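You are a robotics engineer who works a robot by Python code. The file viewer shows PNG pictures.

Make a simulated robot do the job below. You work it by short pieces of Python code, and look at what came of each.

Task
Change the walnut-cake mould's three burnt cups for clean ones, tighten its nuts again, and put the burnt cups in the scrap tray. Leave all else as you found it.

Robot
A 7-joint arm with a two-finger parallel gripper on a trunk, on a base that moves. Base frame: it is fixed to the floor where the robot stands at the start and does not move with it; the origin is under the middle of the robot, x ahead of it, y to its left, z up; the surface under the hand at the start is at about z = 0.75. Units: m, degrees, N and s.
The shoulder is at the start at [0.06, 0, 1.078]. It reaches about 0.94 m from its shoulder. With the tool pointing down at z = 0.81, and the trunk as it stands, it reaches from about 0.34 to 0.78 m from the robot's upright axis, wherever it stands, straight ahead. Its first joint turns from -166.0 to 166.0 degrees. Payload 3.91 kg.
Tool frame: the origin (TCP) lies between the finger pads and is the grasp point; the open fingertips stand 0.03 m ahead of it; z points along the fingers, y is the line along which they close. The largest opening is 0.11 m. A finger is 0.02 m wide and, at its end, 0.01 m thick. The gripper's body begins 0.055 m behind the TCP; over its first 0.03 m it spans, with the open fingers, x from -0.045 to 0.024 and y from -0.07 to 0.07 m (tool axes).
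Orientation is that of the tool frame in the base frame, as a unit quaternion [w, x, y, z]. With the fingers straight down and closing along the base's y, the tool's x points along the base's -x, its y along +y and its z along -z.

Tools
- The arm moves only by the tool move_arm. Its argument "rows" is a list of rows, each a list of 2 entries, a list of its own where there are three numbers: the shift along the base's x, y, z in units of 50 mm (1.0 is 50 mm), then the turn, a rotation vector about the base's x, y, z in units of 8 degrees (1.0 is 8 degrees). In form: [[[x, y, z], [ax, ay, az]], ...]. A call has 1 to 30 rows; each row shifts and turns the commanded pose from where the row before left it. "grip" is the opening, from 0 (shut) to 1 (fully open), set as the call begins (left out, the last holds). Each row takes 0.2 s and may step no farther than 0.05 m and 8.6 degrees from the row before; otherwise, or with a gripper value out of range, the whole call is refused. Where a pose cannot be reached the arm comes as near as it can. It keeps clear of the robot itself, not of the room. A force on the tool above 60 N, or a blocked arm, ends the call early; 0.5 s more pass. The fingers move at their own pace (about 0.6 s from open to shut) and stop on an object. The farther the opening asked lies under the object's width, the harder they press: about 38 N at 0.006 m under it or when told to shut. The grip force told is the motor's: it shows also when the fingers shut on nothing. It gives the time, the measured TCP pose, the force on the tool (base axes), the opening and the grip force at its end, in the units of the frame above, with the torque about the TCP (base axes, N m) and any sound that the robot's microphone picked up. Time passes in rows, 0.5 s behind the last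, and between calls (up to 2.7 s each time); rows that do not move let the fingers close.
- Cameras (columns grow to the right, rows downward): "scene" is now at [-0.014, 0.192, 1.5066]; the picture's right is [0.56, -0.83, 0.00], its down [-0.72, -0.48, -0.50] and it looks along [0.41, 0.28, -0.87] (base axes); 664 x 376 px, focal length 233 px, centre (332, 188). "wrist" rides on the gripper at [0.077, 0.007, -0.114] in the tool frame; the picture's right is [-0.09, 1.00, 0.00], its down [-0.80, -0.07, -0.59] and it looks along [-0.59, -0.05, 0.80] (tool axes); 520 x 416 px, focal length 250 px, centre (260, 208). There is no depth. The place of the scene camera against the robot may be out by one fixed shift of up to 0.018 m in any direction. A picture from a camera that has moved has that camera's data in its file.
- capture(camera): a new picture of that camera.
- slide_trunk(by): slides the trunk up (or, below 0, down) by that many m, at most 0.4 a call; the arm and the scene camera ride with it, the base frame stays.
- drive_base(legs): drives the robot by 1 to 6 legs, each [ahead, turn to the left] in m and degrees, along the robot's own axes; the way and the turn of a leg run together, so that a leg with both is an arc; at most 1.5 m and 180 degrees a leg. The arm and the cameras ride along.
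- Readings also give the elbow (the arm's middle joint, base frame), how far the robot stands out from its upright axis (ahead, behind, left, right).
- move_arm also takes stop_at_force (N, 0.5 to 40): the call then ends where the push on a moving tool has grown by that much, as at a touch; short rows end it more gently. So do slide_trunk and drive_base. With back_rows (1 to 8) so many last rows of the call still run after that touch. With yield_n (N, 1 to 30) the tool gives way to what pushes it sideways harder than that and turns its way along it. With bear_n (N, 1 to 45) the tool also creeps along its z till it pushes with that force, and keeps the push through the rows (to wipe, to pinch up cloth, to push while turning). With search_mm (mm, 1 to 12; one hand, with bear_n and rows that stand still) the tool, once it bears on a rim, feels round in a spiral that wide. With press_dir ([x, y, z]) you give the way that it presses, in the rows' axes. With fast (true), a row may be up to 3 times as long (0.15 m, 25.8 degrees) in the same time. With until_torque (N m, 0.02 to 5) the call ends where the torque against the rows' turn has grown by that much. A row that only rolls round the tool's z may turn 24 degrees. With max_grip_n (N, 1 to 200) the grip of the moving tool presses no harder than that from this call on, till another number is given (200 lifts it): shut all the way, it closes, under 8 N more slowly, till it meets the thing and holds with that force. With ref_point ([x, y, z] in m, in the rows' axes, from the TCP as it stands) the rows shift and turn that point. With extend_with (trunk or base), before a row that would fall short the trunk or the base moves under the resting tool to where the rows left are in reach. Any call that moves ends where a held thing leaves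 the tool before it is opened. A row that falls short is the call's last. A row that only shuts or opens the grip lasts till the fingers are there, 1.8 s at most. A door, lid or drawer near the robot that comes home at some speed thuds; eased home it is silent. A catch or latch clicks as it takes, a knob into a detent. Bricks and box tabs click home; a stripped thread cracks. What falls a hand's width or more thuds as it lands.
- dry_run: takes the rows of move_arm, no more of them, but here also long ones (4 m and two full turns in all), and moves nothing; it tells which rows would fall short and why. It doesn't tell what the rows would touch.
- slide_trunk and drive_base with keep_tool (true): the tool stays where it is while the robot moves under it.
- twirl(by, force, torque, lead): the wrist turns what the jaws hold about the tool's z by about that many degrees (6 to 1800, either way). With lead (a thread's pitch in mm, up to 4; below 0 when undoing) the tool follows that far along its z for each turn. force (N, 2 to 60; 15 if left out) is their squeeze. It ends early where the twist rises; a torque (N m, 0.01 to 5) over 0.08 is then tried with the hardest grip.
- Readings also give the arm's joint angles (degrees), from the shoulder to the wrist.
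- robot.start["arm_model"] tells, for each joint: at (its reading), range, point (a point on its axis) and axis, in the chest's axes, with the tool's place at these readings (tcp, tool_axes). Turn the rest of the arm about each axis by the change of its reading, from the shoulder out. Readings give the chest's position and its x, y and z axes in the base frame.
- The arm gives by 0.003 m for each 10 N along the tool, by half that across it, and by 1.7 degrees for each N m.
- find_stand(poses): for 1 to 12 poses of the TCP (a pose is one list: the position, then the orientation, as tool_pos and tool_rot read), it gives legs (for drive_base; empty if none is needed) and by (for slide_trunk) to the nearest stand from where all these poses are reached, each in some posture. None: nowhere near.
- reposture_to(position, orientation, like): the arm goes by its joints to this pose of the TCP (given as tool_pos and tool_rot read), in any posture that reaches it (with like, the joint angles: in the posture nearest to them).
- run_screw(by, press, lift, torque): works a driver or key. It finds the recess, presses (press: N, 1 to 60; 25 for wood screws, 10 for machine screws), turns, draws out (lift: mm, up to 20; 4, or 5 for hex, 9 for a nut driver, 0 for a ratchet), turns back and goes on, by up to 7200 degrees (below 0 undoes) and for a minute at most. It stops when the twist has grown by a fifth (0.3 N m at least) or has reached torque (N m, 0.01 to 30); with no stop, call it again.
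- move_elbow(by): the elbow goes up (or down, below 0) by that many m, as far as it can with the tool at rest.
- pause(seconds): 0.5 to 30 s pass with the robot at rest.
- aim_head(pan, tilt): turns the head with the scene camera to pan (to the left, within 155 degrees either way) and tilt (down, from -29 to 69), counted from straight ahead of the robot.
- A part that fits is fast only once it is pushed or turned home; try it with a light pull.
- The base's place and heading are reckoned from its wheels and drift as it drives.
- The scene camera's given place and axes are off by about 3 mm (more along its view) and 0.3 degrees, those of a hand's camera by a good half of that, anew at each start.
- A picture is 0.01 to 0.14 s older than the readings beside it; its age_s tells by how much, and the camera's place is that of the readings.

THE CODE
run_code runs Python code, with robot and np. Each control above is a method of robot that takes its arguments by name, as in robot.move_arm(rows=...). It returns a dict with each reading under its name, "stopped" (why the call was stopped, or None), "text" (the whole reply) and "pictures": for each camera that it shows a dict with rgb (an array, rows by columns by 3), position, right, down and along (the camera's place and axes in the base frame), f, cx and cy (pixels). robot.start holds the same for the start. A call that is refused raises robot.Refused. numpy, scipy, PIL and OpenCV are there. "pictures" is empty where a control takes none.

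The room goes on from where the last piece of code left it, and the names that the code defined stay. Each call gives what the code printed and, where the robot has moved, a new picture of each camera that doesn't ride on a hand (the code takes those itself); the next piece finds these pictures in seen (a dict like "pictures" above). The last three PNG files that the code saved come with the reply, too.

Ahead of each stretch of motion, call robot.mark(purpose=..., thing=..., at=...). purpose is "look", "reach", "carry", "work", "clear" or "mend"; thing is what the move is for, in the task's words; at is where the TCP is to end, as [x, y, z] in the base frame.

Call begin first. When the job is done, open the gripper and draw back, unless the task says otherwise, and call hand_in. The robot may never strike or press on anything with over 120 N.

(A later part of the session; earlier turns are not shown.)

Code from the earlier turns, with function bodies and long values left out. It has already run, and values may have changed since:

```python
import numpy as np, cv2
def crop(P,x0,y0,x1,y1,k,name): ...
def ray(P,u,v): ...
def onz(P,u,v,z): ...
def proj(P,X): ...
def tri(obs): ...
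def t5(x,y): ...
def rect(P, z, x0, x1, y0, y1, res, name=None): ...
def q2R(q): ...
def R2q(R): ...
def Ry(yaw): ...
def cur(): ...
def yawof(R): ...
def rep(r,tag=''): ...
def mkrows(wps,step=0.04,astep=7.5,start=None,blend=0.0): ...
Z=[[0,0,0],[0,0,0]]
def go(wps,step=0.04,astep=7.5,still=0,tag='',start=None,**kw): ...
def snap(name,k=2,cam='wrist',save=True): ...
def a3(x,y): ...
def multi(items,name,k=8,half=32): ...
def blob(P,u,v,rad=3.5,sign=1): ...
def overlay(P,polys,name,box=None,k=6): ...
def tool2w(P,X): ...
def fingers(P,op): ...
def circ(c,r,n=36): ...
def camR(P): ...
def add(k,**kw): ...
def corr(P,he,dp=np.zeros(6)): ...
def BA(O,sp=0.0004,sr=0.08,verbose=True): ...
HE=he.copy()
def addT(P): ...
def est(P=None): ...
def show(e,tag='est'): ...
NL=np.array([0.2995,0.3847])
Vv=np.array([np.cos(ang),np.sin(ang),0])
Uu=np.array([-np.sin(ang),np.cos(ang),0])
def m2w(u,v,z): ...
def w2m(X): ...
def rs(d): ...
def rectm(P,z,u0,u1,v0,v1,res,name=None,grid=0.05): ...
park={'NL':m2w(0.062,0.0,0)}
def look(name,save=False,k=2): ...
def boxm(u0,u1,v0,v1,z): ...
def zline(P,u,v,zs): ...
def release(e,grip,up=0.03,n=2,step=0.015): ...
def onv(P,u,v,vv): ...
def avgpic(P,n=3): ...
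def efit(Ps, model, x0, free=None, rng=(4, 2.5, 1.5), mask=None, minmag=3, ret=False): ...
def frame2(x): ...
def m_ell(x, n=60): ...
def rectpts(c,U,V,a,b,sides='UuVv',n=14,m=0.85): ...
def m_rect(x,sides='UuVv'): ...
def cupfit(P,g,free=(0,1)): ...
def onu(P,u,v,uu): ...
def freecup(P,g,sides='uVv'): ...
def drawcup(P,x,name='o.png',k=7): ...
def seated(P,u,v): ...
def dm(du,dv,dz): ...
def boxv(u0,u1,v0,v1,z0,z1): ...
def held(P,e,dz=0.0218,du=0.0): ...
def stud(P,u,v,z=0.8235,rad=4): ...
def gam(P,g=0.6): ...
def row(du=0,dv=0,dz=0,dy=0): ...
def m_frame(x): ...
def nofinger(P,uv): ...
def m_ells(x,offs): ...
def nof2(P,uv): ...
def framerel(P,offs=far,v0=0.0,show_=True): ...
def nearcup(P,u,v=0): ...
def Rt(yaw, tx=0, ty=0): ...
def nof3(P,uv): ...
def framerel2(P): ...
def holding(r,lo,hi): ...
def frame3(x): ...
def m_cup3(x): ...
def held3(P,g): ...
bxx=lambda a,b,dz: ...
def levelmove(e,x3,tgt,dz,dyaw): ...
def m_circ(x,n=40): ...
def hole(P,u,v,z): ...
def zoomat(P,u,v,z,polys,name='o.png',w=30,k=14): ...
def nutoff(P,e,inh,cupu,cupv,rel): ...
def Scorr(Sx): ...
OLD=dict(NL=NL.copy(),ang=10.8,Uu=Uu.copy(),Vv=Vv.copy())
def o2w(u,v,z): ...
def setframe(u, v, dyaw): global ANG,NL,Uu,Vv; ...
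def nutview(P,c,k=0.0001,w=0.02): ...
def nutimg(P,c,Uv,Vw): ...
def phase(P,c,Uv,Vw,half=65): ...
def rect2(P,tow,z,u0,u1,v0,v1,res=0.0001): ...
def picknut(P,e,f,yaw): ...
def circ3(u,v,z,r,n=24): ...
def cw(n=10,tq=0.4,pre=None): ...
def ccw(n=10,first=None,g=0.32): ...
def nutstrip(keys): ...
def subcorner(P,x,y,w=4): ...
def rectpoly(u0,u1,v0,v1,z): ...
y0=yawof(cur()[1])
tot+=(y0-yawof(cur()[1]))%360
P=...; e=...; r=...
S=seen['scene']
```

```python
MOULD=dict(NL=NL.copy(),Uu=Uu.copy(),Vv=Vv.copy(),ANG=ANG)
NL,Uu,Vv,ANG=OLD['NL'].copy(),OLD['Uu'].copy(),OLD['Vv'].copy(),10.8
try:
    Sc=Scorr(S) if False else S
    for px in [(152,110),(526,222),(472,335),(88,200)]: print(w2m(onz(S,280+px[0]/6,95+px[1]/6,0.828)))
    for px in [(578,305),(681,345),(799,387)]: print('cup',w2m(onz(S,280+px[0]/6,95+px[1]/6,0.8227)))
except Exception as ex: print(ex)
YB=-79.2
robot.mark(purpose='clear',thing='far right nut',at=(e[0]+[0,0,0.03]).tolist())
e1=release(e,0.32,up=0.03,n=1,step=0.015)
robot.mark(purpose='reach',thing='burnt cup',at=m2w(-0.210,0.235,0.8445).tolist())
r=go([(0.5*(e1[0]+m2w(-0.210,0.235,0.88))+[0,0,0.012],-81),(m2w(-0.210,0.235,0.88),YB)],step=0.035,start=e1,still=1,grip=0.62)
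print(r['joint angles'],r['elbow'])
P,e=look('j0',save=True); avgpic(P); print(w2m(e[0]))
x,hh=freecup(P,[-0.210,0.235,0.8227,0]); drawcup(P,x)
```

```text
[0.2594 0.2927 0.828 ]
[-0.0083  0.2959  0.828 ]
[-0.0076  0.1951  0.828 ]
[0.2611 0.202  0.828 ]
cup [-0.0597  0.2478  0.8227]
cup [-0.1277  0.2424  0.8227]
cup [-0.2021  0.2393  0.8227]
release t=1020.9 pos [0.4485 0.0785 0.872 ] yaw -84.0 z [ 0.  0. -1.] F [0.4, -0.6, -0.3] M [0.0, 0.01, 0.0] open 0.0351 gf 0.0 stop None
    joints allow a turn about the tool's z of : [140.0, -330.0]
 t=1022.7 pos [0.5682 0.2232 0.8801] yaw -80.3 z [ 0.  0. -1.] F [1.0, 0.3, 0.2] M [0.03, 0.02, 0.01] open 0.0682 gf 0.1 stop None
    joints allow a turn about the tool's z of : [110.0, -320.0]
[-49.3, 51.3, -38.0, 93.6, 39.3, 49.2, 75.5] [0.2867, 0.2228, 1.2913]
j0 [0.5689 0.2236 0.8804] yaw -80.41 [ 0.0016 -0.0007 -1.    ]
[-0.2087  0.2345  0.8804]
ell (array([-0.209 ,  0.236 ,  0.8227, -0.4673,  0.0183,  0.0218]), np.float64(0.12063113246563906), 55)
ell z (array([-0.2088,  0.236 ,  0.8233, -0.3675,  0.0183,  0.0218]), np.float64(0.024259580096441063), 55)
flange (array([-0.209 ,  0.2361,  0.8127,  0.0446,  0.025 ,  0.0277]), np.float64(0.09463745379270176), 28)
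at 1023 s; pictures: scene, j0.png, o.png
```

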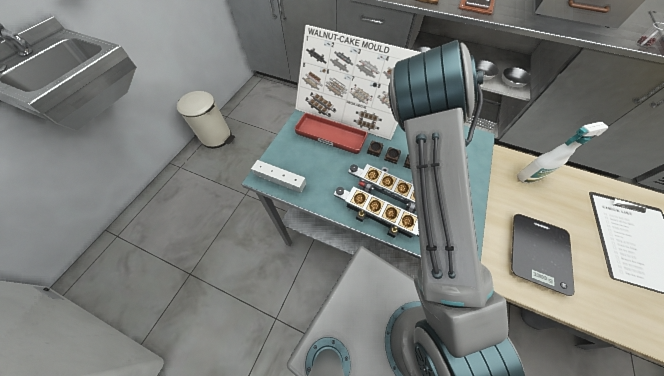

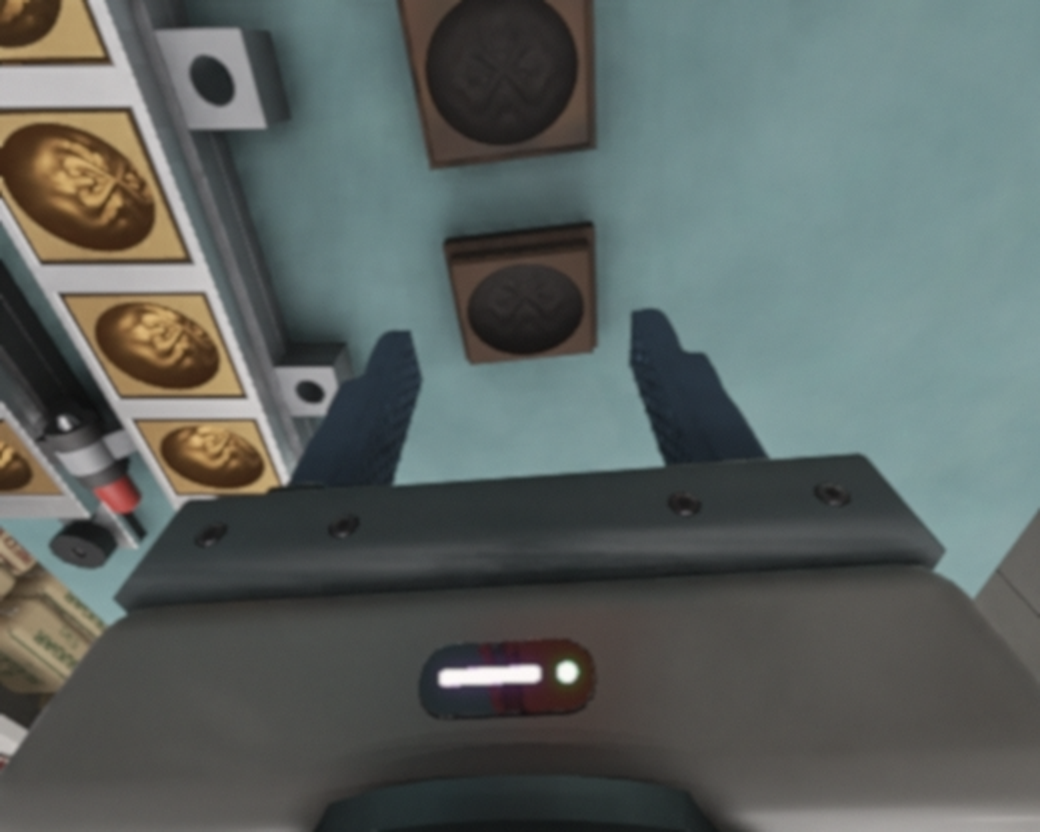

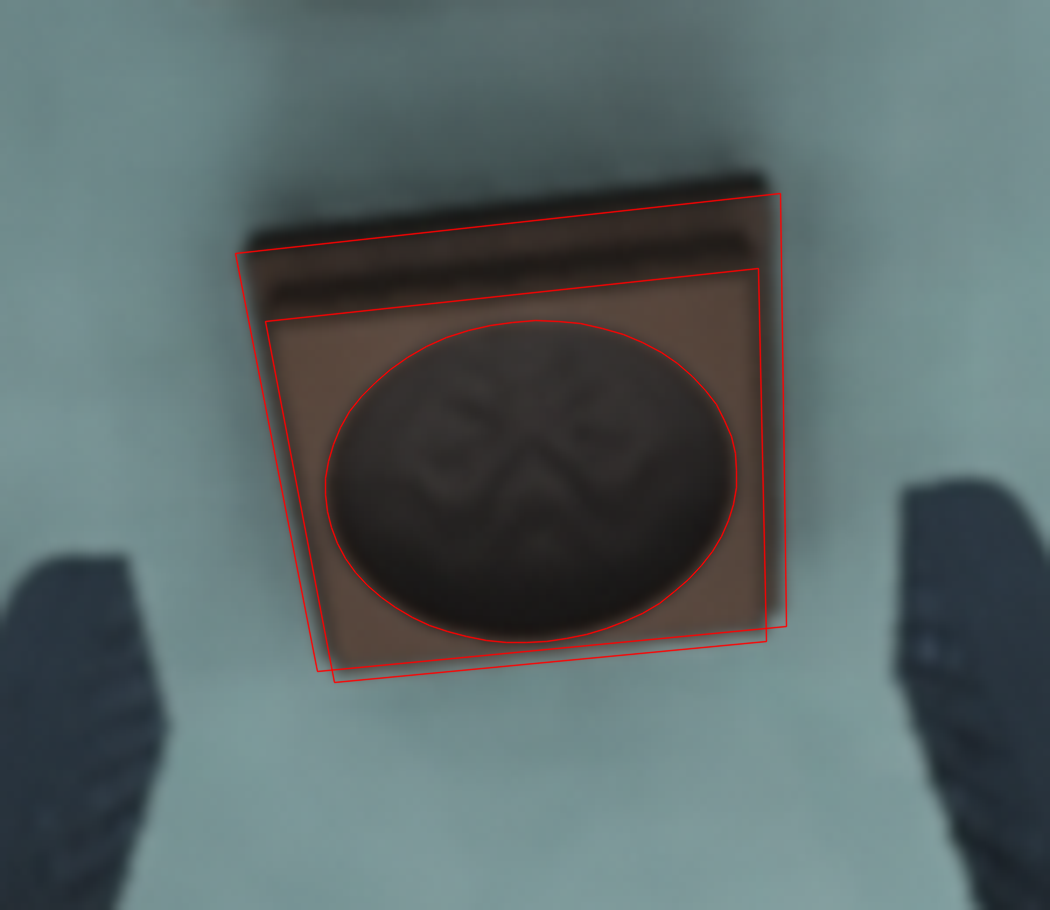

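```python
Pc=corr(P,HE)
for z in (0.815,0.83): print(z,[w2m(onz(Pc,a/2,b/2,z)) for a,b in [(335,367),(326,416),(237,29),(266,128)]])
lug=max(w2m(onz(Pc,335/2,367/2,0.815))[1],w2m(onz(Pc,326/2,416/2,0.815))[1]); assert lug<0.18,lug
x1=efit(Pc,m_ell,[-0.136,0.235,0.8227,0,0.0183,0.0218],[0,1],rng=(6,3,1.5)); print('next cup',x1)
r=go([(m2w(x[0],x[1],0.8445),YB)],step=0.012,start=e,stop_at_force=8,still=0)
assert not r['stopped']
r=rep(robot.move_arm(rows=[Z]*2,grip=0.0,max_grip_n=30))
P,e=look('j1',save=True); avgpic(P); print(w2m(e[0])); hx=held(P,e)
```

```text
0.815 [array([-0.2278,  0.1544,  0.815 ]), array([-0.2518,  0.1421,  0.815 ]), array([-0.117 ,  0.1637,  0.815 ]), array([-0.1414,  0.1617,  0.815 ])]
0.83 [array([-0.2197,  0.1617,  0.83  ]), array([-0.2417,  0.1504,  0.83  ]), array([-0.1181,  0.1702,  0.83  ]), array([-0.1405,  0.1684,  0.83  ])]
next cup (array([-0.1355,  0.2371,  0.8227,  0.    ,  0.0183,  0.0218]), np.float64(0.12301057403402574), 48)
 t=1024.5 pos [0.5679 0.2233 0.8424] yaw -79.3 z [-0.0028 -0.0003 -1.    ] F [-0.2, -0.3, 0.9] M [0.01, -0.02, 0.0] open 0.0682 gf 0.1 stop None
    joints allow a turn about the tool's z of : [110.0, -320.0]
 t=1025.8 pos [0.5683 0.2232 0.8424] yaw -79.4 z [ 0.  0. -1.] F [-0.7, -1.2, 0.9] M [0.04, 0.03, 0.03] open 0.0497 gf 29.9 stop None
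    mean force : [-0.27, 0.47, 0.28]
    joints allow a turn about the tool's z of : [110.0, -320.0]
j1 [0.5695 0.2226 0.8441] yaw -79.30 [-0.0014 -0.0027 -1.    ]
[-0.2098  0.2348  0.8441]
held (array([  -0.2095,    0.2349,    0.8239, -180.1039,    0.0183,    0.0218]), np.float64(0.02633233267478251), 54) in hand [ 0.0003  0.     -0.0202]
at 1026 s; pictures: scene, j1.png
```

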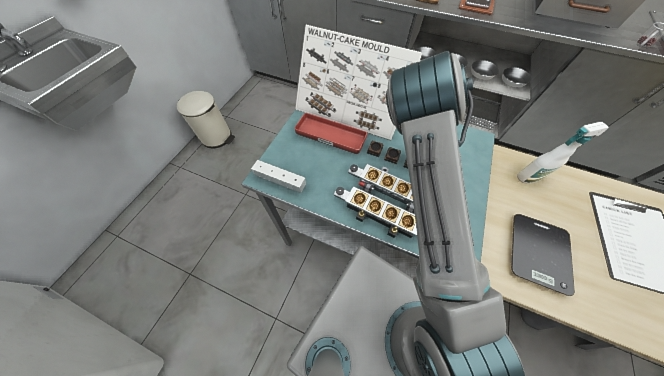

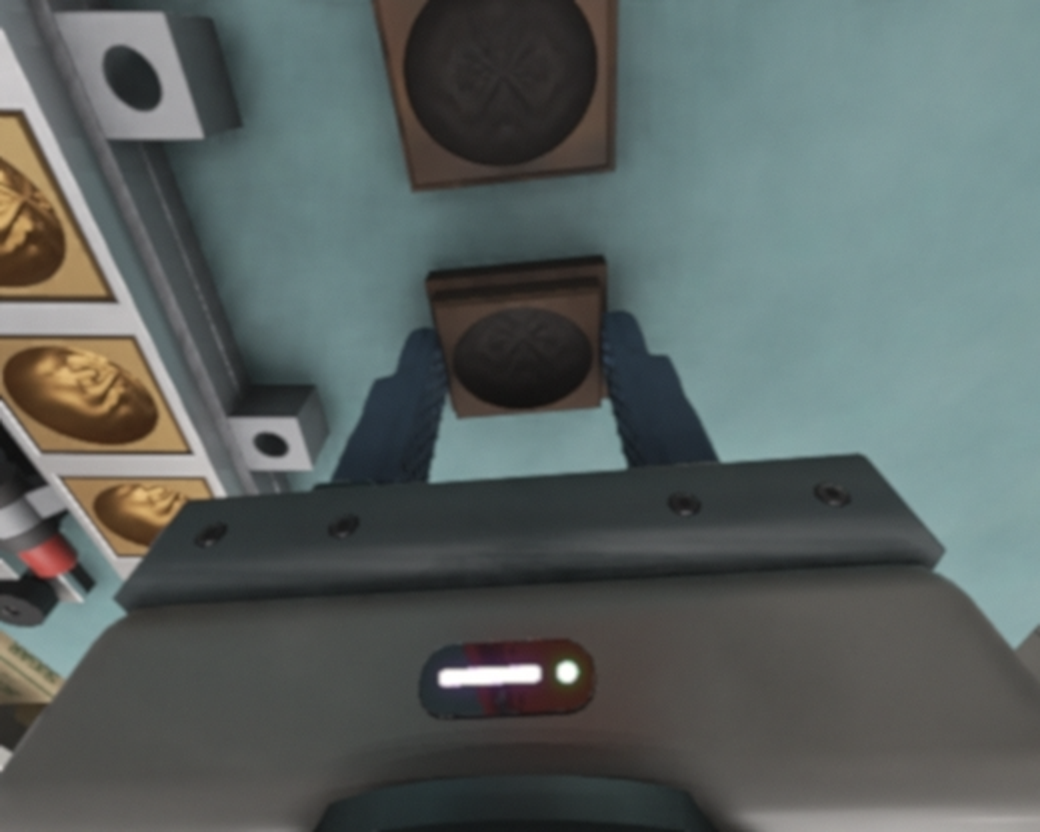

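```python
slot=[0.146,0.245]
wps=[(e[0]+[0,0,0.03],None,0.02),(m2w(-0.185,0.237,0.897),YB,0.035),(m2w(slot[0]-0.03,slot[1],0.897),YB,0.047),(m2w(*slot,0.885),YB,0.02)]
rows=mkrows(wps,start=e)
dr=robot.dry_run(rows=rows+[row(dz=-0.04)]); print(dr['text'])
if 'every row' in dr['text']:
    robot.mark(purpose='carry',thing='burnt cup',at=m2w(*slot,0.846).tolist())
    r=rep(robot.move_arm(rows=rows+[Z])); print(r['joint angles'],r['elbow']); assert holding(r,0.047,0.052)
    P,e=look('j2',save=True); avgpic(P); print(w2m(e[0])); hx=held(P,e)
```

```text
every row is in reach
 t=1028.7 pos [0.5153 0.5757 0.885 ] yaw -79.0 z [ 0.0023  0.0059 -1.    ] F [-0.1, 0.3, -1.2] M [-0.01, 0.03, -0.01] open 0.0497 gf 30.2 stop None
    joints allow a turn about the tool's z of : [50.0, -300.0]
[-57.2, 81.5, -36.8, 19.4, 36.8, 82.6, 124.6] [0.2853, 0.3061, 1.102]
j2 [0.5154 0.575  0.8845] yaw -78.94 [ 0.0012  0.004  -1.    ]
[0.1464 0.2477 0.8845]
held (array([   0.1467,    0.2478,    0.864 , -179.7381,    0.0183,    0.0218]), np.float64(0.016979371653903043), 53) in hand [ 0.0003  0.0001 -0.0205]
at 1029 s; pictures: scene, j2.png
```

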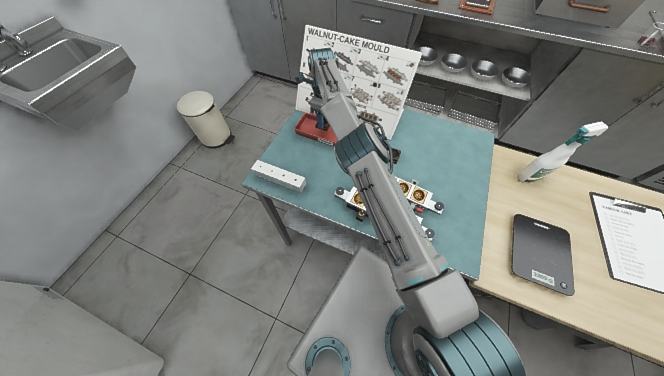

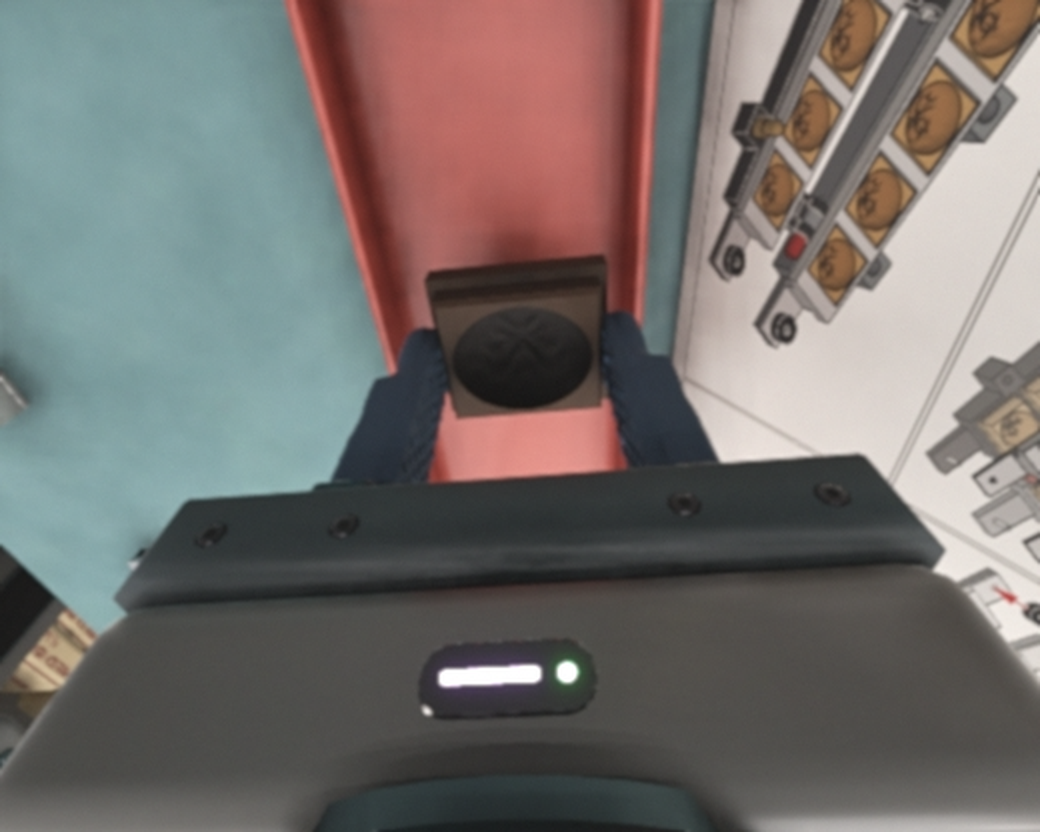

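```python
Pc=corr(P,HE)
crop(P,130,0,350,200,5,'o.png')
for z in (0.82,0.825,0.83):
    print(z,'near outer',[w2m(onz(Pc,a/2,b/2,z))[:2] for a,b in [(285,0),(385,370)]],'far outer',[w2m(onz(Pc,a/2,b/2,z))[:2] for a,b in [(663,0),(645,305)]])
    print(z,'near inner',[w2m(onz(Pc,a/2,b/2,z))[:2] for a,b in [(302,0),(397,365)]],'far inner',[w2m(onz(Pc,a/2,b/2,z))[:2] for a,b in [(647,0),(634,300)]])
print('floor',[w2m(onz(Pc,a/2,b/2,0.802))[:2] for a,b in [(350,0),(402,300),(630,0),(615,280)]])
# finger outer width in the tool frame
Rt_=e[1].inv()
for px in [(407,340),(398,375),(373,382),(335,480),(635,322),(647,353),(668,357),(715,460)]:
    d=np.array(Pc['along'])+(px[0]/2-260)/250*np.array(Pc['right'])+(px[1]/2-208)/250*np.array(Pc['down'])
    o=Rt_.apply(Pc['position']-e[0]); d=Rt_.apply(d); t=(0.01-o[0])/d[0]; print(px,o+t*d)
```

```text
0.82 near outer [array([0.2415, 0.1906]), array([0.1228, 0.1888])] far outer [array([0.2324, 0.2945]), array([0.1421, 0.2949])]
0.82 near inner [array([0.2411, 0.1952]), array([0.1247, 0.1943])] far inner [array([0.2328, 0.2901]), array([0.1445, 0.2906])]
0.825 near outer [array([0.241 , 0.1923]), array([0.1257, 0.1906])] far outer [array([0.2322, 0.2933]), array([0.1444, 0.2937])]
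0.825 near inner [array([0.2406, 0.1968]), array([0.1275, 0.196 ])] far inner [array([0.2326, 0.289 ]), array([0.1468, 0.2895])]
0.83 near outer [array([0.2406, 0.194 ]), array([0.1285, 0.1924])] far outer [array([0.232 , 0.2922]), array([0.1467, 0.2926])]
0.83 near inner [array([0.2402, 0.1984]), array([0.1303, 0.1976])] far inner [array([0.2323, 0.288 ]), array([0.149 , 0.2885])]
floor [array([0.2415, 0.2039]), array([0.1452, 0.1978]), array([0.2341, 0.2886]), array([0.1459, 0.2862])]
(407, 340) [ 0.01   -0.0345  0.0227]
(398, 375) [ 0.01   -0.0333  0.0022]
(373, 382) [ 0.01   -0.0397 -0.0004]
(335, 480) [ 0.01   -0.0387 -0.0384]
(635, 322) [0.01   0.0345 0.0217]
(647, 353) [0.01   0.0341 0.003 ]
(668, 357) [0.01  0.039 0.   ]
(715, 460) [ 0.01    0.0384 -0.0405]
at 1029 s; pictures: o.png
```

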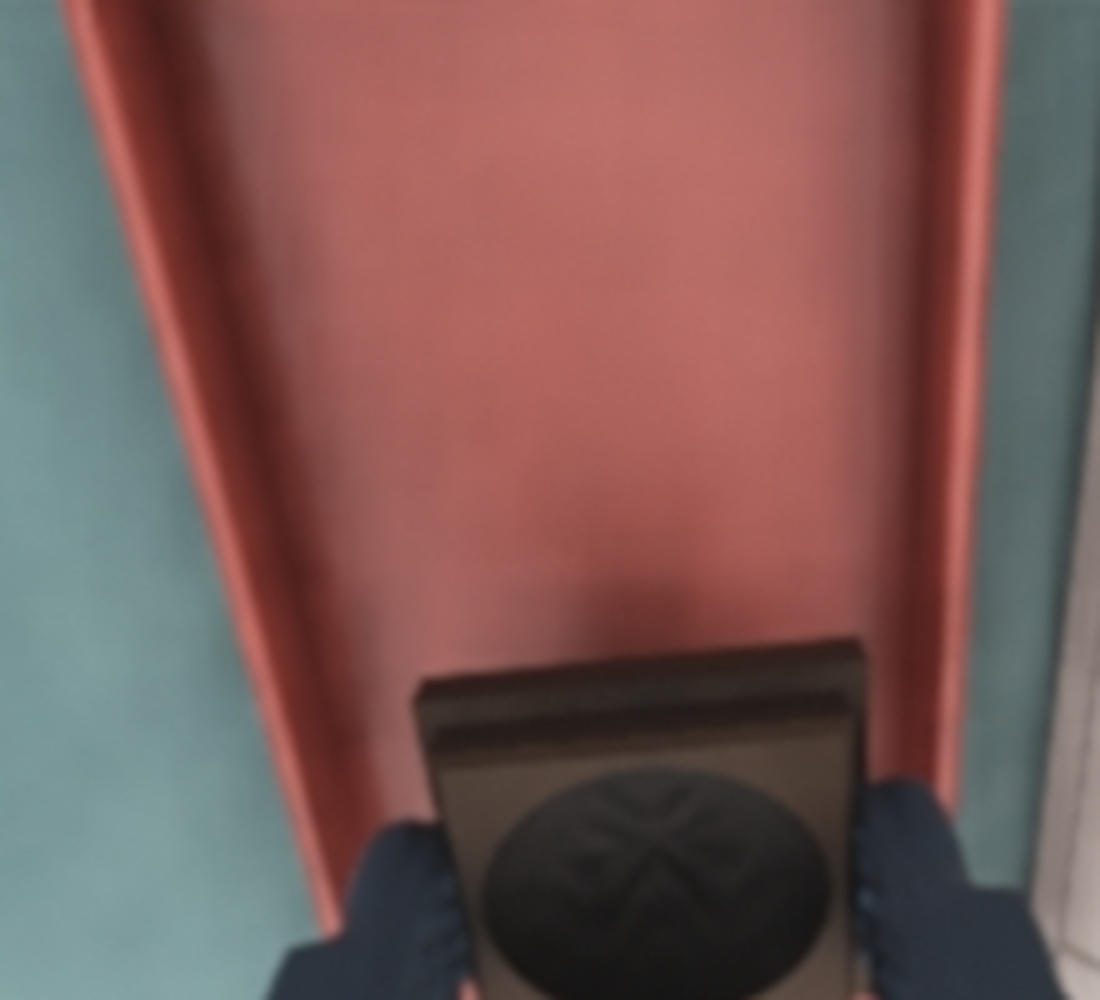

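```python
r=go([(m2w(0.145,0.2430,0.868),YB,0.01),(m2w(0.145,0.2430,0.842),YB,0.005)],start=e,stop_at_force=3)
print(r['joint angles'])
P,e=look('j3',save=True); avgpic(P); print(w2m(e[0])); hx=held(P,e)
```

```text
t=1031.2 pos [0.5092 0.5722 0.8479] yaw -79.4 z [ 0.0008  0.0072 -1.    ] F [-0.6, 0.9, -1.5] M [0.01, -0.01, 0.0] open 0.0497 gf 29.5 stop stopped in row 8: the force on the tool changed by as much as was asked; the commanded pose now lies on the row's line, as far along as the tool got
    joints allow a turn about the tool's z of : [50.0, -300.0]
    stopped in row 8 : the force on the tool changed by as much as was asked; the commanded pose now lies on the row's line, as far along as the tool got
[-59.5, 81.3, -35.9, 27.3, 36.8, 76.3, 122.8]
j3 [0.5104 0.5727 0.8487] yaw -79.37 [-0.0001  0.0055 -1.    ]
[0.1451 0.2424 0.8487]
held (array([   0.1454,    0.2425,    0.8282, -180.1684,    0.0183,    0.0218]), np.float64(0.010474150015858438), 53) in hand [ 0.0003  0.0001 -0.0206]
at 1031 s; pictures: scene, j3.png
```

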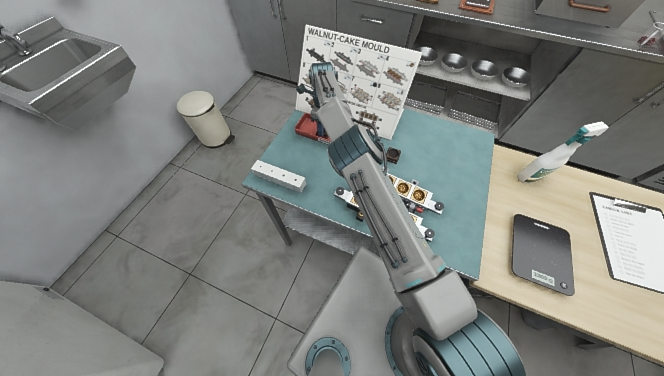

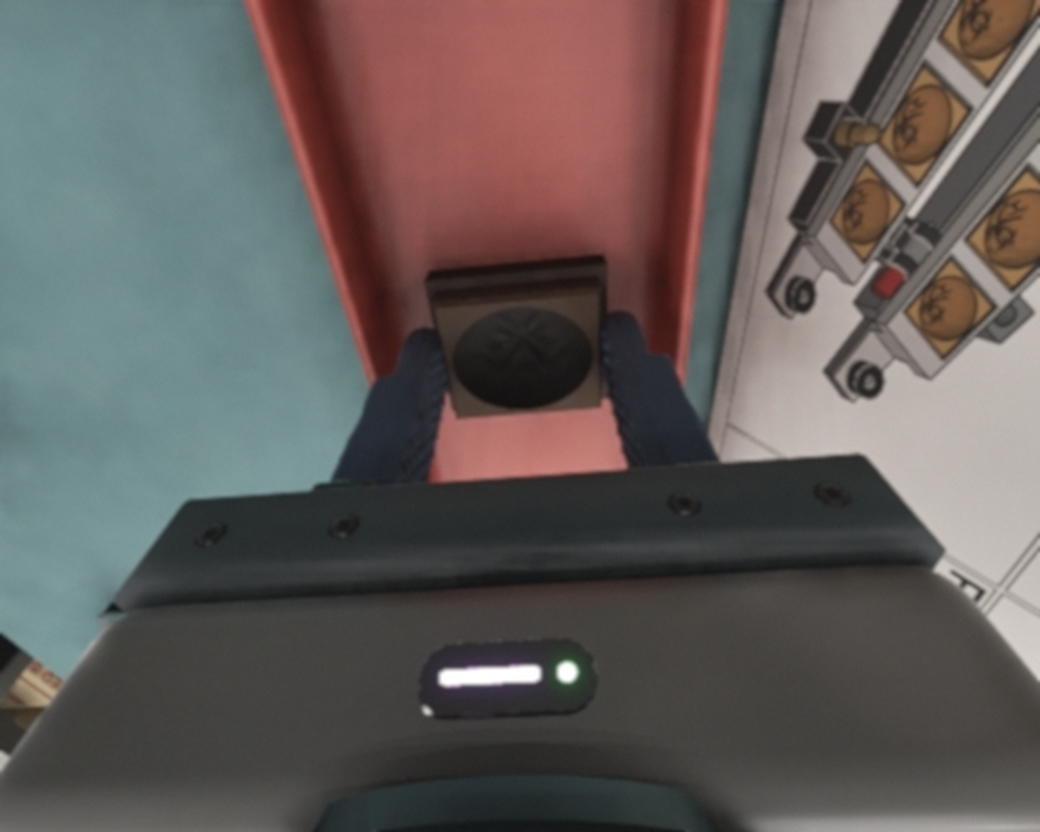

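```python
robot.mark(purpose='clear',thing='burnt cup',at=(e[0]+[0,0,0.03]).tolist())
e1=release(e,0.53,up=0.03,n=1,step=0.015)
robot.mark(purpose='reach',thing='burnt cup',at=m2w(-0.1355,0.2365,0.8445).tolist())
r=go([(m2w(0.11,0.242,0.89),YB,0.04),(m2w(-0.105,0.237,0.89),YB,0.047),(m2w(-0.1355,0.2365,0.878),YB,0.02)],start=e1,still=1,grip=0.62)
print(r['joint angles'],r['elbow'])
P,e=look('j4',save=True); avgpic(P); print(w2m(e[0]))
x,hh=freecup(P,[-0.1355,0.2365,0.8227,0])
x1=efit(corr(P,HE),m_ell,[-0.067,0.241,0.8227,0,0.0183,0.0218],[0,1],rng=(6,3,1.5)); print('next cup',x1)
```

```text
release t=1032.6 pos [0.5101 0.5728 0.8783] yaw -79.4 z [-0.0005  0.0056 -1.    ] F [0.1, -0.7, 0.0] M [-0.06, 0.0, 0.01] open 0.0586 gf 0.1 stop None
    joints allow a turn about the tool's z of : [50.0, -300.0]
 t=1034.8 pos [0.5549 0.2938 0.8757] yaw -79.4 z [-0.0026 -0.0031 -1.    ] F [0.3, -0.1, 0.0] M [0.0, -0.03, 0.02] open 0.0685 gf 0.0 stop None
    joints allow a turn about the tool's z of : [100.0, -320.0]
[-53.3, 53.2, -35.1, 88.4, 36.5, 50.4, 84.6] [0.2696, 0.247, 1.2799]
j4 [0.5572 0.2927 0.876 ] yaw -79.45 [-0.0026 -0.004  -1.    ]
[-0.1387  0.2359  0.876 ]
ell (array([-0.1364,  0.2376,  0.8227, -0.0586,  0.0183,  0.0218]), np.float64(0.12662497806098552), 55)
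ell z (array([-0.1361,  0.2376,  0.8234, -0.2166,  0.0183,  0.0218]), np.float64(0.03858258714041924), 55)
flange (array([-0.1364,  0.2376,  0.8127, -0.0056,  0.025 ,  0.0277]), np.float64(0.008075617809501244), 28)
next cup (array([-0.0676,  0.2424,  0.8227,  0.    ,  0.0183,  0.0218]), np.float64(0.2383941636640985), 50)
at 1035 s; pictures: scene, j4.png
```

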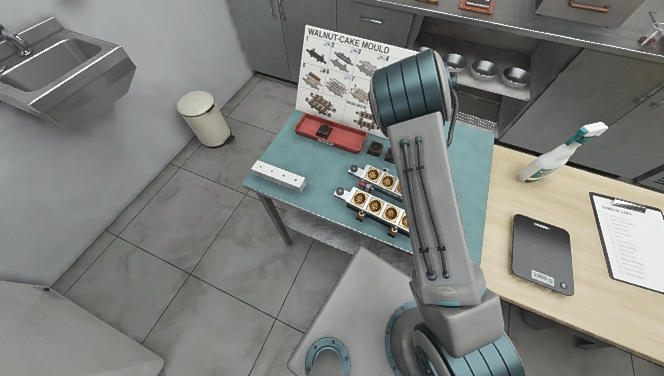

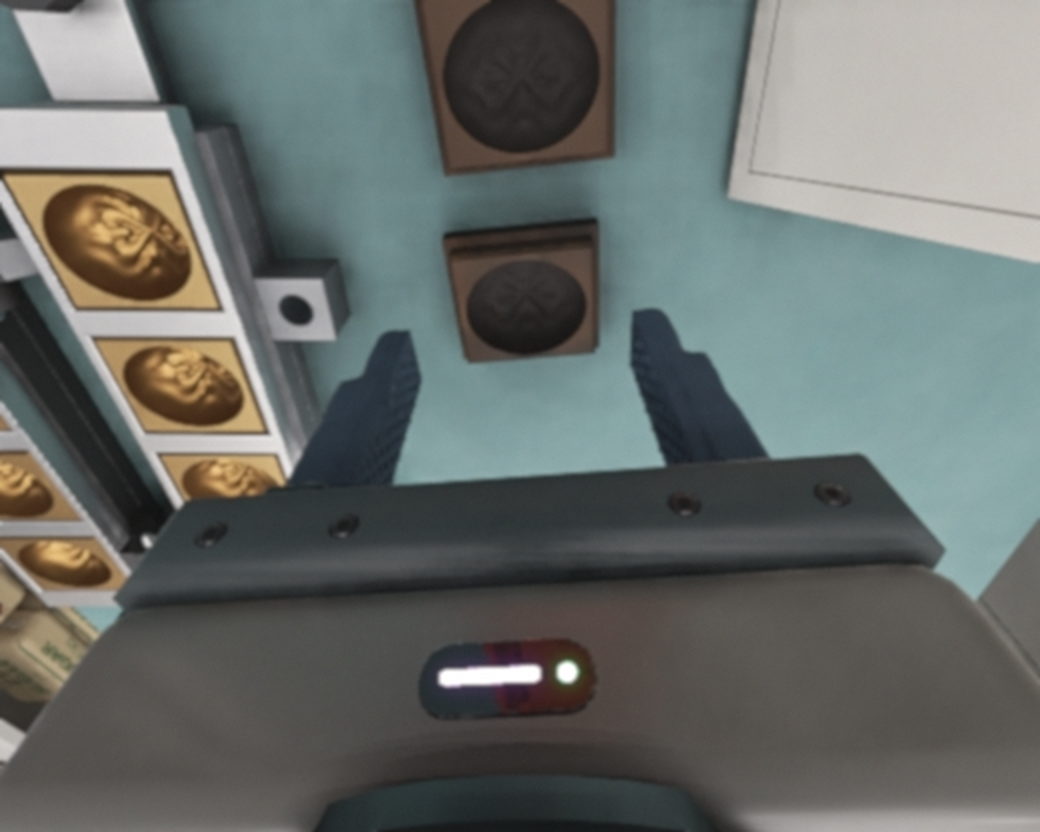

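```python
def cup2tray(x,e,slot):
    r=go([(m2w(x[0],x[1],0.8448),YB)],step=0.012,start=e,stop_at_force=8)
    assert not r['stopped']
    r=rep(robot.move_arm(rows=[Z]*2,grip=0.0,max_grip_n=30)); assert holding(r,0.047,0.052)
    P,e=look('jp'); avgpic(P); hx=held(P,e)
    robot.mark(purpose='carry',thing='burnt cup',at=m2w(*slot,0.848).tolist())
    wps=[(e[0]+[0,0,0.03],None,0.02),(m2w(x[0]+0.02,x[1]+0.001,0.897),YB,0.035),(m2w(slot[0]-0.025,slot[1],0.897),YB,0.047),(m2w(*slot,0.884),YB,0.02)]
    r=go(wps,start=e,still=1); assert holding(r,0.047,0.052)
    P,e=look('jh',save=True); avgpic(P); print(w2m(e[0])); hx=held(P,e)
    return P,e,hx
P,e,hx=cup2tray(x,e,[0.085,0.2428])
c1=efit(corr(P,HE),m_ell,[0.1454,0.2425,0.8275,0,0.0183,0.0218],[0,1,2],rng=(6,3,1.5)); print('cup in tray',c1)
```

```text
t=1036.5 pos [0.5586 0.2989 0.8473] yaw -78.9 z [ 0.0072 -0.0007 -1.    ] F [0.5, 0.0, -0.9] M [-0.02, 0.01, 0.0] open 0.0685 gf 0.0 stop None
    joints allow a turn about the tool's z of : [100.0, -320.0]
 t=1037.6 pos [0.5588 0.2992 0.8475] yaw -78.9 z [ 0.0044 -0.001  -1.    ] F [0.0, -0.1, 0.3] M [-0.03, -0.01, -0.02] open 0.0495 gf 29.4 stop None
    mean force : [-0.45, 0.0, -0.2]
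    joints allow a turn about the tool's z of : [100.0, -320.0]
jp [0.5597 0.2986 0.8481] yaw -78.95 [ 0.0034 -0.0009 -1.    ]
held (array([  -0.1353,    0.2396,    0.8248, -179.7486,    0.0183,    0.0218]), np.float64(0.04808322030167831), 53) in hand [-0.002   0.0002 -0.0233]
 t=1040.0 pos [0.5188 0.5107 0.8838] yaw -78.9 z [ 0.0041  0.0018 -1.    ] F [0.2, -0.6, -0.7] M [0.02, -0.02, -0.04] open 0.0495 gf 29.3 stop None
    joints allow a turn about the tool's z of : [70.0, -310.0]
jh [0.5193 0.5105 0.885 ] yaw -79.02 [ 0.0032  0.0002 -1.    ]
[0.0824 0.2395 0.885 ]
held (array([   0.0804,    0.2397,    0.8617, -179.8218,    0.0183,    0.0218]), np.float64(0.057990026707786295), 53) in hand [-0.002   0.0002 -0.0233]
cup in tray (array([0.1439, 0.2417, 0.8283, 0.    , 0.0183, 0.0218]), np.float64(0.016071714017698874), 60)
at 1040 s; pictures: scene, jh.png
```

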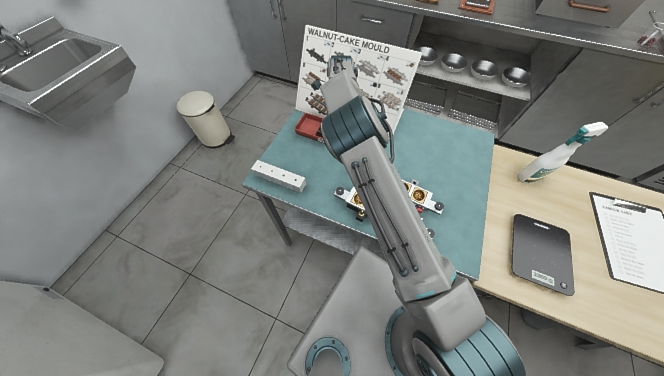

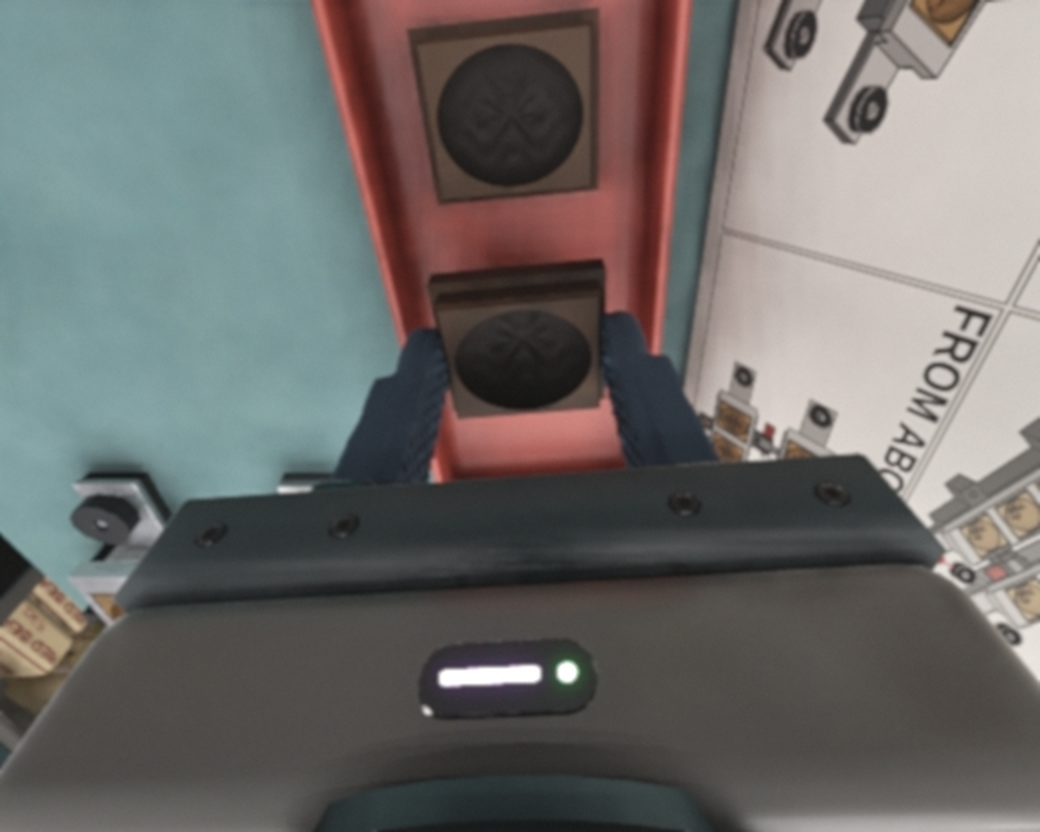

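```python
print('tray end',w2m(onz(corr(P,HE),530/2,472/2,0.804)))
tu,tv=c1[0][0]-0.058+0.002,c1[0][1]
r=go([(m2w(tu,tv,0.869),YB,0.01),(m2w(tu,tv,0.845),YB,0.005)],start=e,stop_at_force=3)
P,e=look('j5'); avgpic(P); print(w2m(e[0])); hx=held(P,e)
assert r['stopped'] and hx[2]<0.8305
robot.mark(purpose='clear',thing='burnt cup',at=(e[0]+[0,0,0.03]).tolist())
e1=release(e,0.53,up=0.03,n=1,step=0.015)
robot.mark(purpose='reach',thing='burnt cup',at=m2w(-0.067,0.2415,0.8445).tolist())
r=go([(m2w(0.055,0.242,0.89),YB,0.04),(m2w(-0.04,0.2415,0.89),YB,0.047),(m2w(-0.067,0.2415,0.878),YB,0.02)],start=e1,still=1,grip=0.62)
P,e=look('j6',save=True); avgpic(P); print(w2m(e[0]))
x,hh=freecup(P,[-0.0675,0.2415,0.8227,0])
```

```text
tray end [-0.0197  0.2355  0.804 ]
 t=1042.2 pos [0.5203 0.5184 0.8497] yaw -79.3 z [-0.0018  0.0041 -1.    ] F [1.3, -0.4, -0.7] M [-0.01, -0.05, -0.01] open 0.0495 gf 29.9 stop stopped in row 7: the force on the tool changed by as much as was asked; the commanded pose now lies on the row's line, as far along as the tool got
    joints allow a turn about the tool's z of : [60.0, -310.0]
    stopped in row 7 : the force on the tool changed by as much as was asked; the commanded pose now lies on the row's line, as far along as the tool got
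j5 [0.5209 0.5179 0.8503] yaw -79.33 [-0.0005  0.0033 -1.    ]
[0.0894 0.2424 0.8503]
held (array([   0.0875,    0.2425,    0.827 , -180.1315,    0.0183,    0.0218]), np.float64(0.05988772922125954), 53) in hand [-0.0019  0.0001 -0.0233]
release t=1043.5 pos [0.5213 0.5192 0.8813] yaw -79.3 z [-0.0018  0.0041 -1.    ] F [0.0, 0.3, 0.0] M [-0.05, 0.02, -0.02] open 0.0587 gf 0.0 stop None
    joints allow a turn about the tool's z of : [60.0, -310.0]
 t=1045.1 pos [0.5486 0.3664 0.8779] yaw -79.3 z [-0.0007 -0.0072 -1.    ] F [-0.2, 0.2, -1.0] M [0.0, -0.01, -0.01] open 0.0686 gf 0.1 stop None
    joints allow a turn about the tool's z of : [90.0, -320.0]
j6 [0.5502 0.3659 0.8777] yaw -79.26 [ 0.0006 -0.0065 -1.    ]
[-0.0654  0.2427  0.8777]
ell (array([-0.0672,  0.2422,  0.8227, -0.2492,  0.0183,  0.0218]), np.float64(0.23423555202205226), 55)
ell z (array([-0.0666,  0.2422,  0.8242,  0.0755,  0.0183,  0.0218]), np.float64(0.023622402549715933), 53)
flange (array([-0.0672,  0.2423,  0.8127,  0.3463,  0.025 ,  0.0279]), np.float64(0.009053458277759465), 28)
at 1045 s; pictures: scene, j6.png
```

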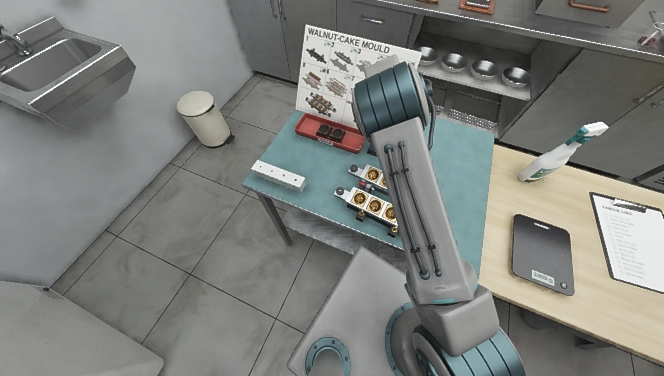

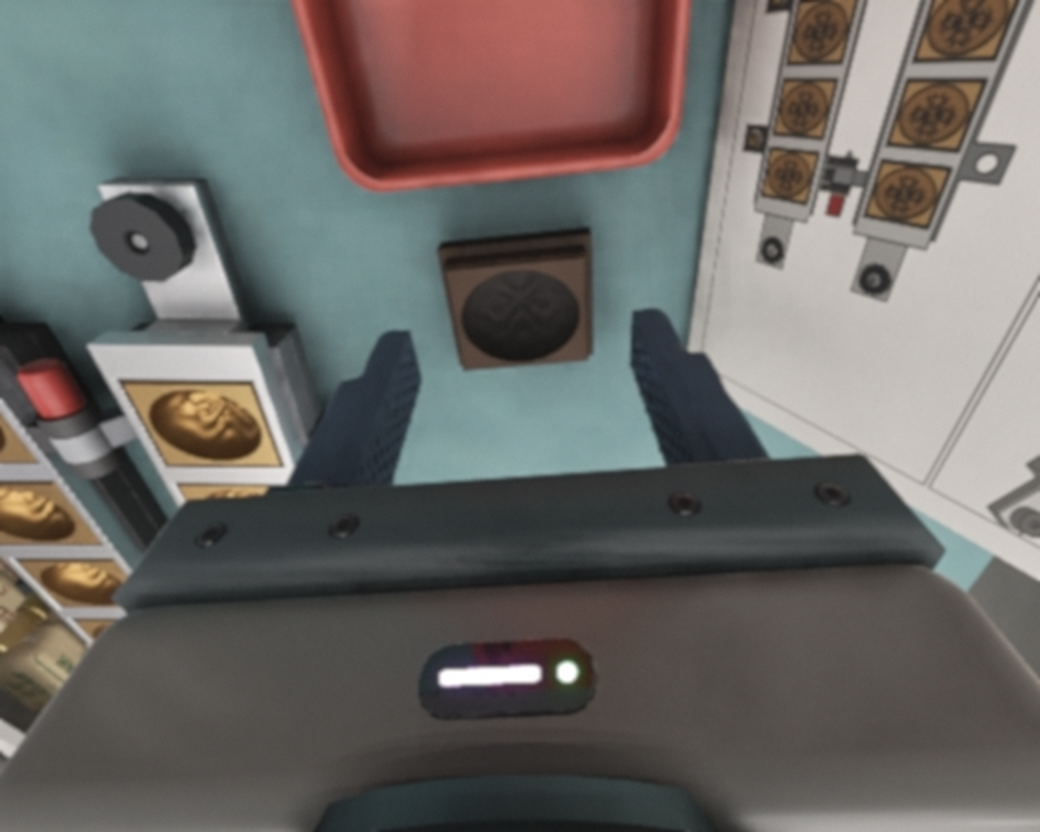

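```python
print('tray inner end',w2m(onz(corr(P,HE),515/2,166/2,0.825)),w2m(onz(corr(P,HE),515/2,150/2,0.804)))
P,e,hx=cup2tray(x,e,[0.028,0.2428])
c2=efit(corr(P,HE),m_ell,[0.0875,0.2425,0.8275,0,0.0183,0.0218],[0,1,2],rng=(6,3,1.5)); print('cup in tray',c2)
```

```text
tray inner end [-0.0158  0.2453  0.825 ] [-0.0147  0.2453  0.804 ]
 t=1047.0 pos [0.5487 0.3628 0.8451] yaw -79.3 z [-0.0056 -0.0005 -1.    ] F [-0.4, -0.1, 0.2] M [-0.02, -0.01, -0.01] open 0.0686 gf 0.1 stop None
    joints allow a turn about the tool's z of : [90.0, -320.0]
 t=1048.2 pos [0.5485 0.3632 0.8448] yaw -79.3 z [-0.0041 -0.0018 -1.    ] F [0.5, 0.6, 0.5] M [0.03, 0.01, 0.0] open 0.0496 gf 29.5 stop None
    mean force : [-0.2, -0.33, -0.08]
    joints allow a turn about the tool's z of : [90.0, -320.0]
jp [0.5489 0.3632 0.8455] yaw -79.29 [-0.007   0.0003 -1.    ]
held (array([  -0.0663,    0.2409,    0.8236, -180.0854,    0.0183,    0.0218]), np.float64(0.005467678397255354), 55) in hand [ 0.0015 -0.0001 -0.022 ]
 t=1050.1 pos [0.5319 0.4576 0.8815] yaw -78.9 z [ 0.0038  0.0046 -1.    ] F [-0.4, 0.1, -0.8] M [0.0, 0.03, 0.01] open 0.0496 gf 30.0 stop None
    joints allow a turn about the tool's z of : [80.0, -320.0]
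jh [0.5325 0.4576 0.8815] yaw -78.84 [ 0.0041  0.0075 -1.    ]
[0.0279 0.2425 0.8815]
held (array([   0.0295,    0.2427,    0.8593, -179.6362,    0.0183,    0.0218]), np.float64(0.10991774238415963), 60) in hand [ 0.0015  0.0002 -0.0222]
cup in tray (array([0.0889, 0.2441, 0.8282, 0.    , 0.0183, 0.0218]), np.float64(0.04286983231684344), 60)
at 1050 s; pictures: scene, jh.png
```

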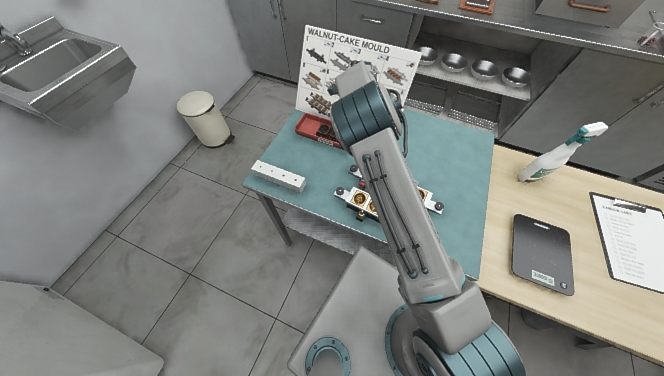

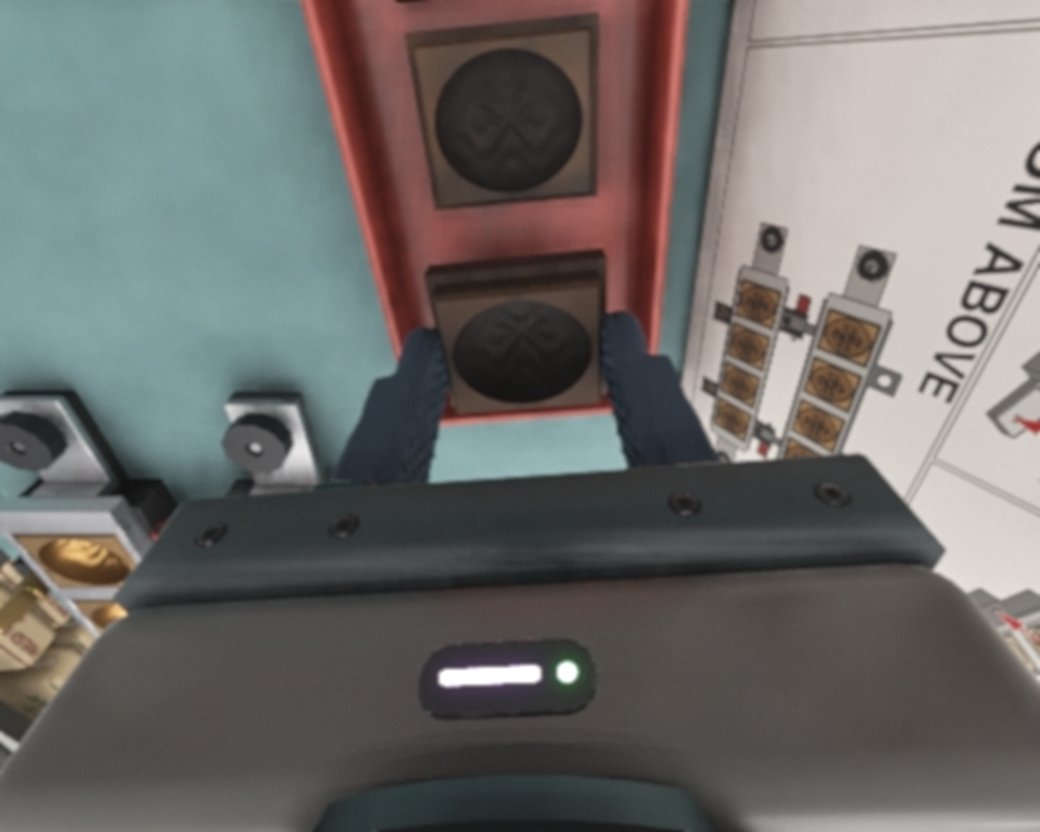

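```python
tu,tv=c2[0][0]-0.060-0.0015,c2[0][1]-0.0005
r=go([(m2w(tu,tv,0.868),YB,0.01),(m2w(tu,tv,0.844),YB,0.005)],start=e,stop_at_force=3)
P,e=look('j7'); avgpic(P); print(w2m(e[0])); hx=held(P,e)
assert r['stopped'] and hx[2]<0.8305
robot.mark(purpose='clear',thing='burnt cup',at=m2w(-0.06,0.07,1.06).tolist())
e1=release(e,0.53,up=0.032,n=1,step=0.016)
P,e_=look('j8',save=True)
r=go([(m2w(0.02,0.225,0.93),YB,0.04),(m2w(-0.06,0.07,1.06),YB,0.045)],start=e1,still=1,grip=1.0)
print(r['joint angles'],r['elbow'])
P,e=look('j9',save=True); avgpic(P); crop(P,0,0,520,416,2,'j9.png')
```

```text
t=1052.4 pos [0.5345 0.4571 0.8503] yaw -79.3 z [-0.0007 -0.0072 -1.    ] F [-0.1, -0.1, 1.6] M [0.02, 0.06, 0.01] open 0.0496 gf 29.8 stop stopped in row 7: the force on the tool changed by as much as was asked; the commanded pose now lies on the row's line, as far along as the tool got
    joints allow a turn about the tool's z of : [80.0, -320.0]
    stopped in row 7 : the force on the tool changed by as much as was asked; the commanded pose now lies on the row's line, as far along as the tool got
j7 [0.5342 0.457  0.8488] yaw -79.31 [ 0.0002 -0.0071 -1.    ]
[0.027  0.2441 0.8488]
held (array([   0.0284,    0.2442,    0.827 , -180.1071,    0.0183,    0.0218]), np.float64(0.10864028165330412), 60) in hand [ 0.0014  0.0001 -0.0218]
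release t=1053.8 pos [0.5329 0.4584 0.8811] yaw -79.3 z [-0.0007 -0.0072 -1.    ] F [0.2, 0.5, 0.2] M [0.02, -0.01, 0.0] open 0.0586 gf 0.0 stop None
    joints allow a turn about the tool's z of : [70.0, -320.0]
j8 [0.5333 0.4585 0.8808] yaw -79.38 [-0.0006 -0.009  -1.    ]
 t=1055.8 pos [0.3763 0.3347 1.0627] yaw -79.3 z [-0.0003  0.0028 -1.    ] F [-0.5, -0.4, 0.1] M [0.02, -0.02, 0.02] open 0.1098 gf 0.1 stop None
    joints allow a turn about the tool's z of : [100.0, -300.0]
[-82.9, 22.3, -45.1, 106.7, 18.6, 58.4, 109.3] [0.1064, 0.1654, 1.4204]
j9 [0.3757 0.3346 1.0632] yaw -79.24 [ 0.      0.0043 -1.    ]
at 1056 s; pictures: scene, j8.png, j9.png
```

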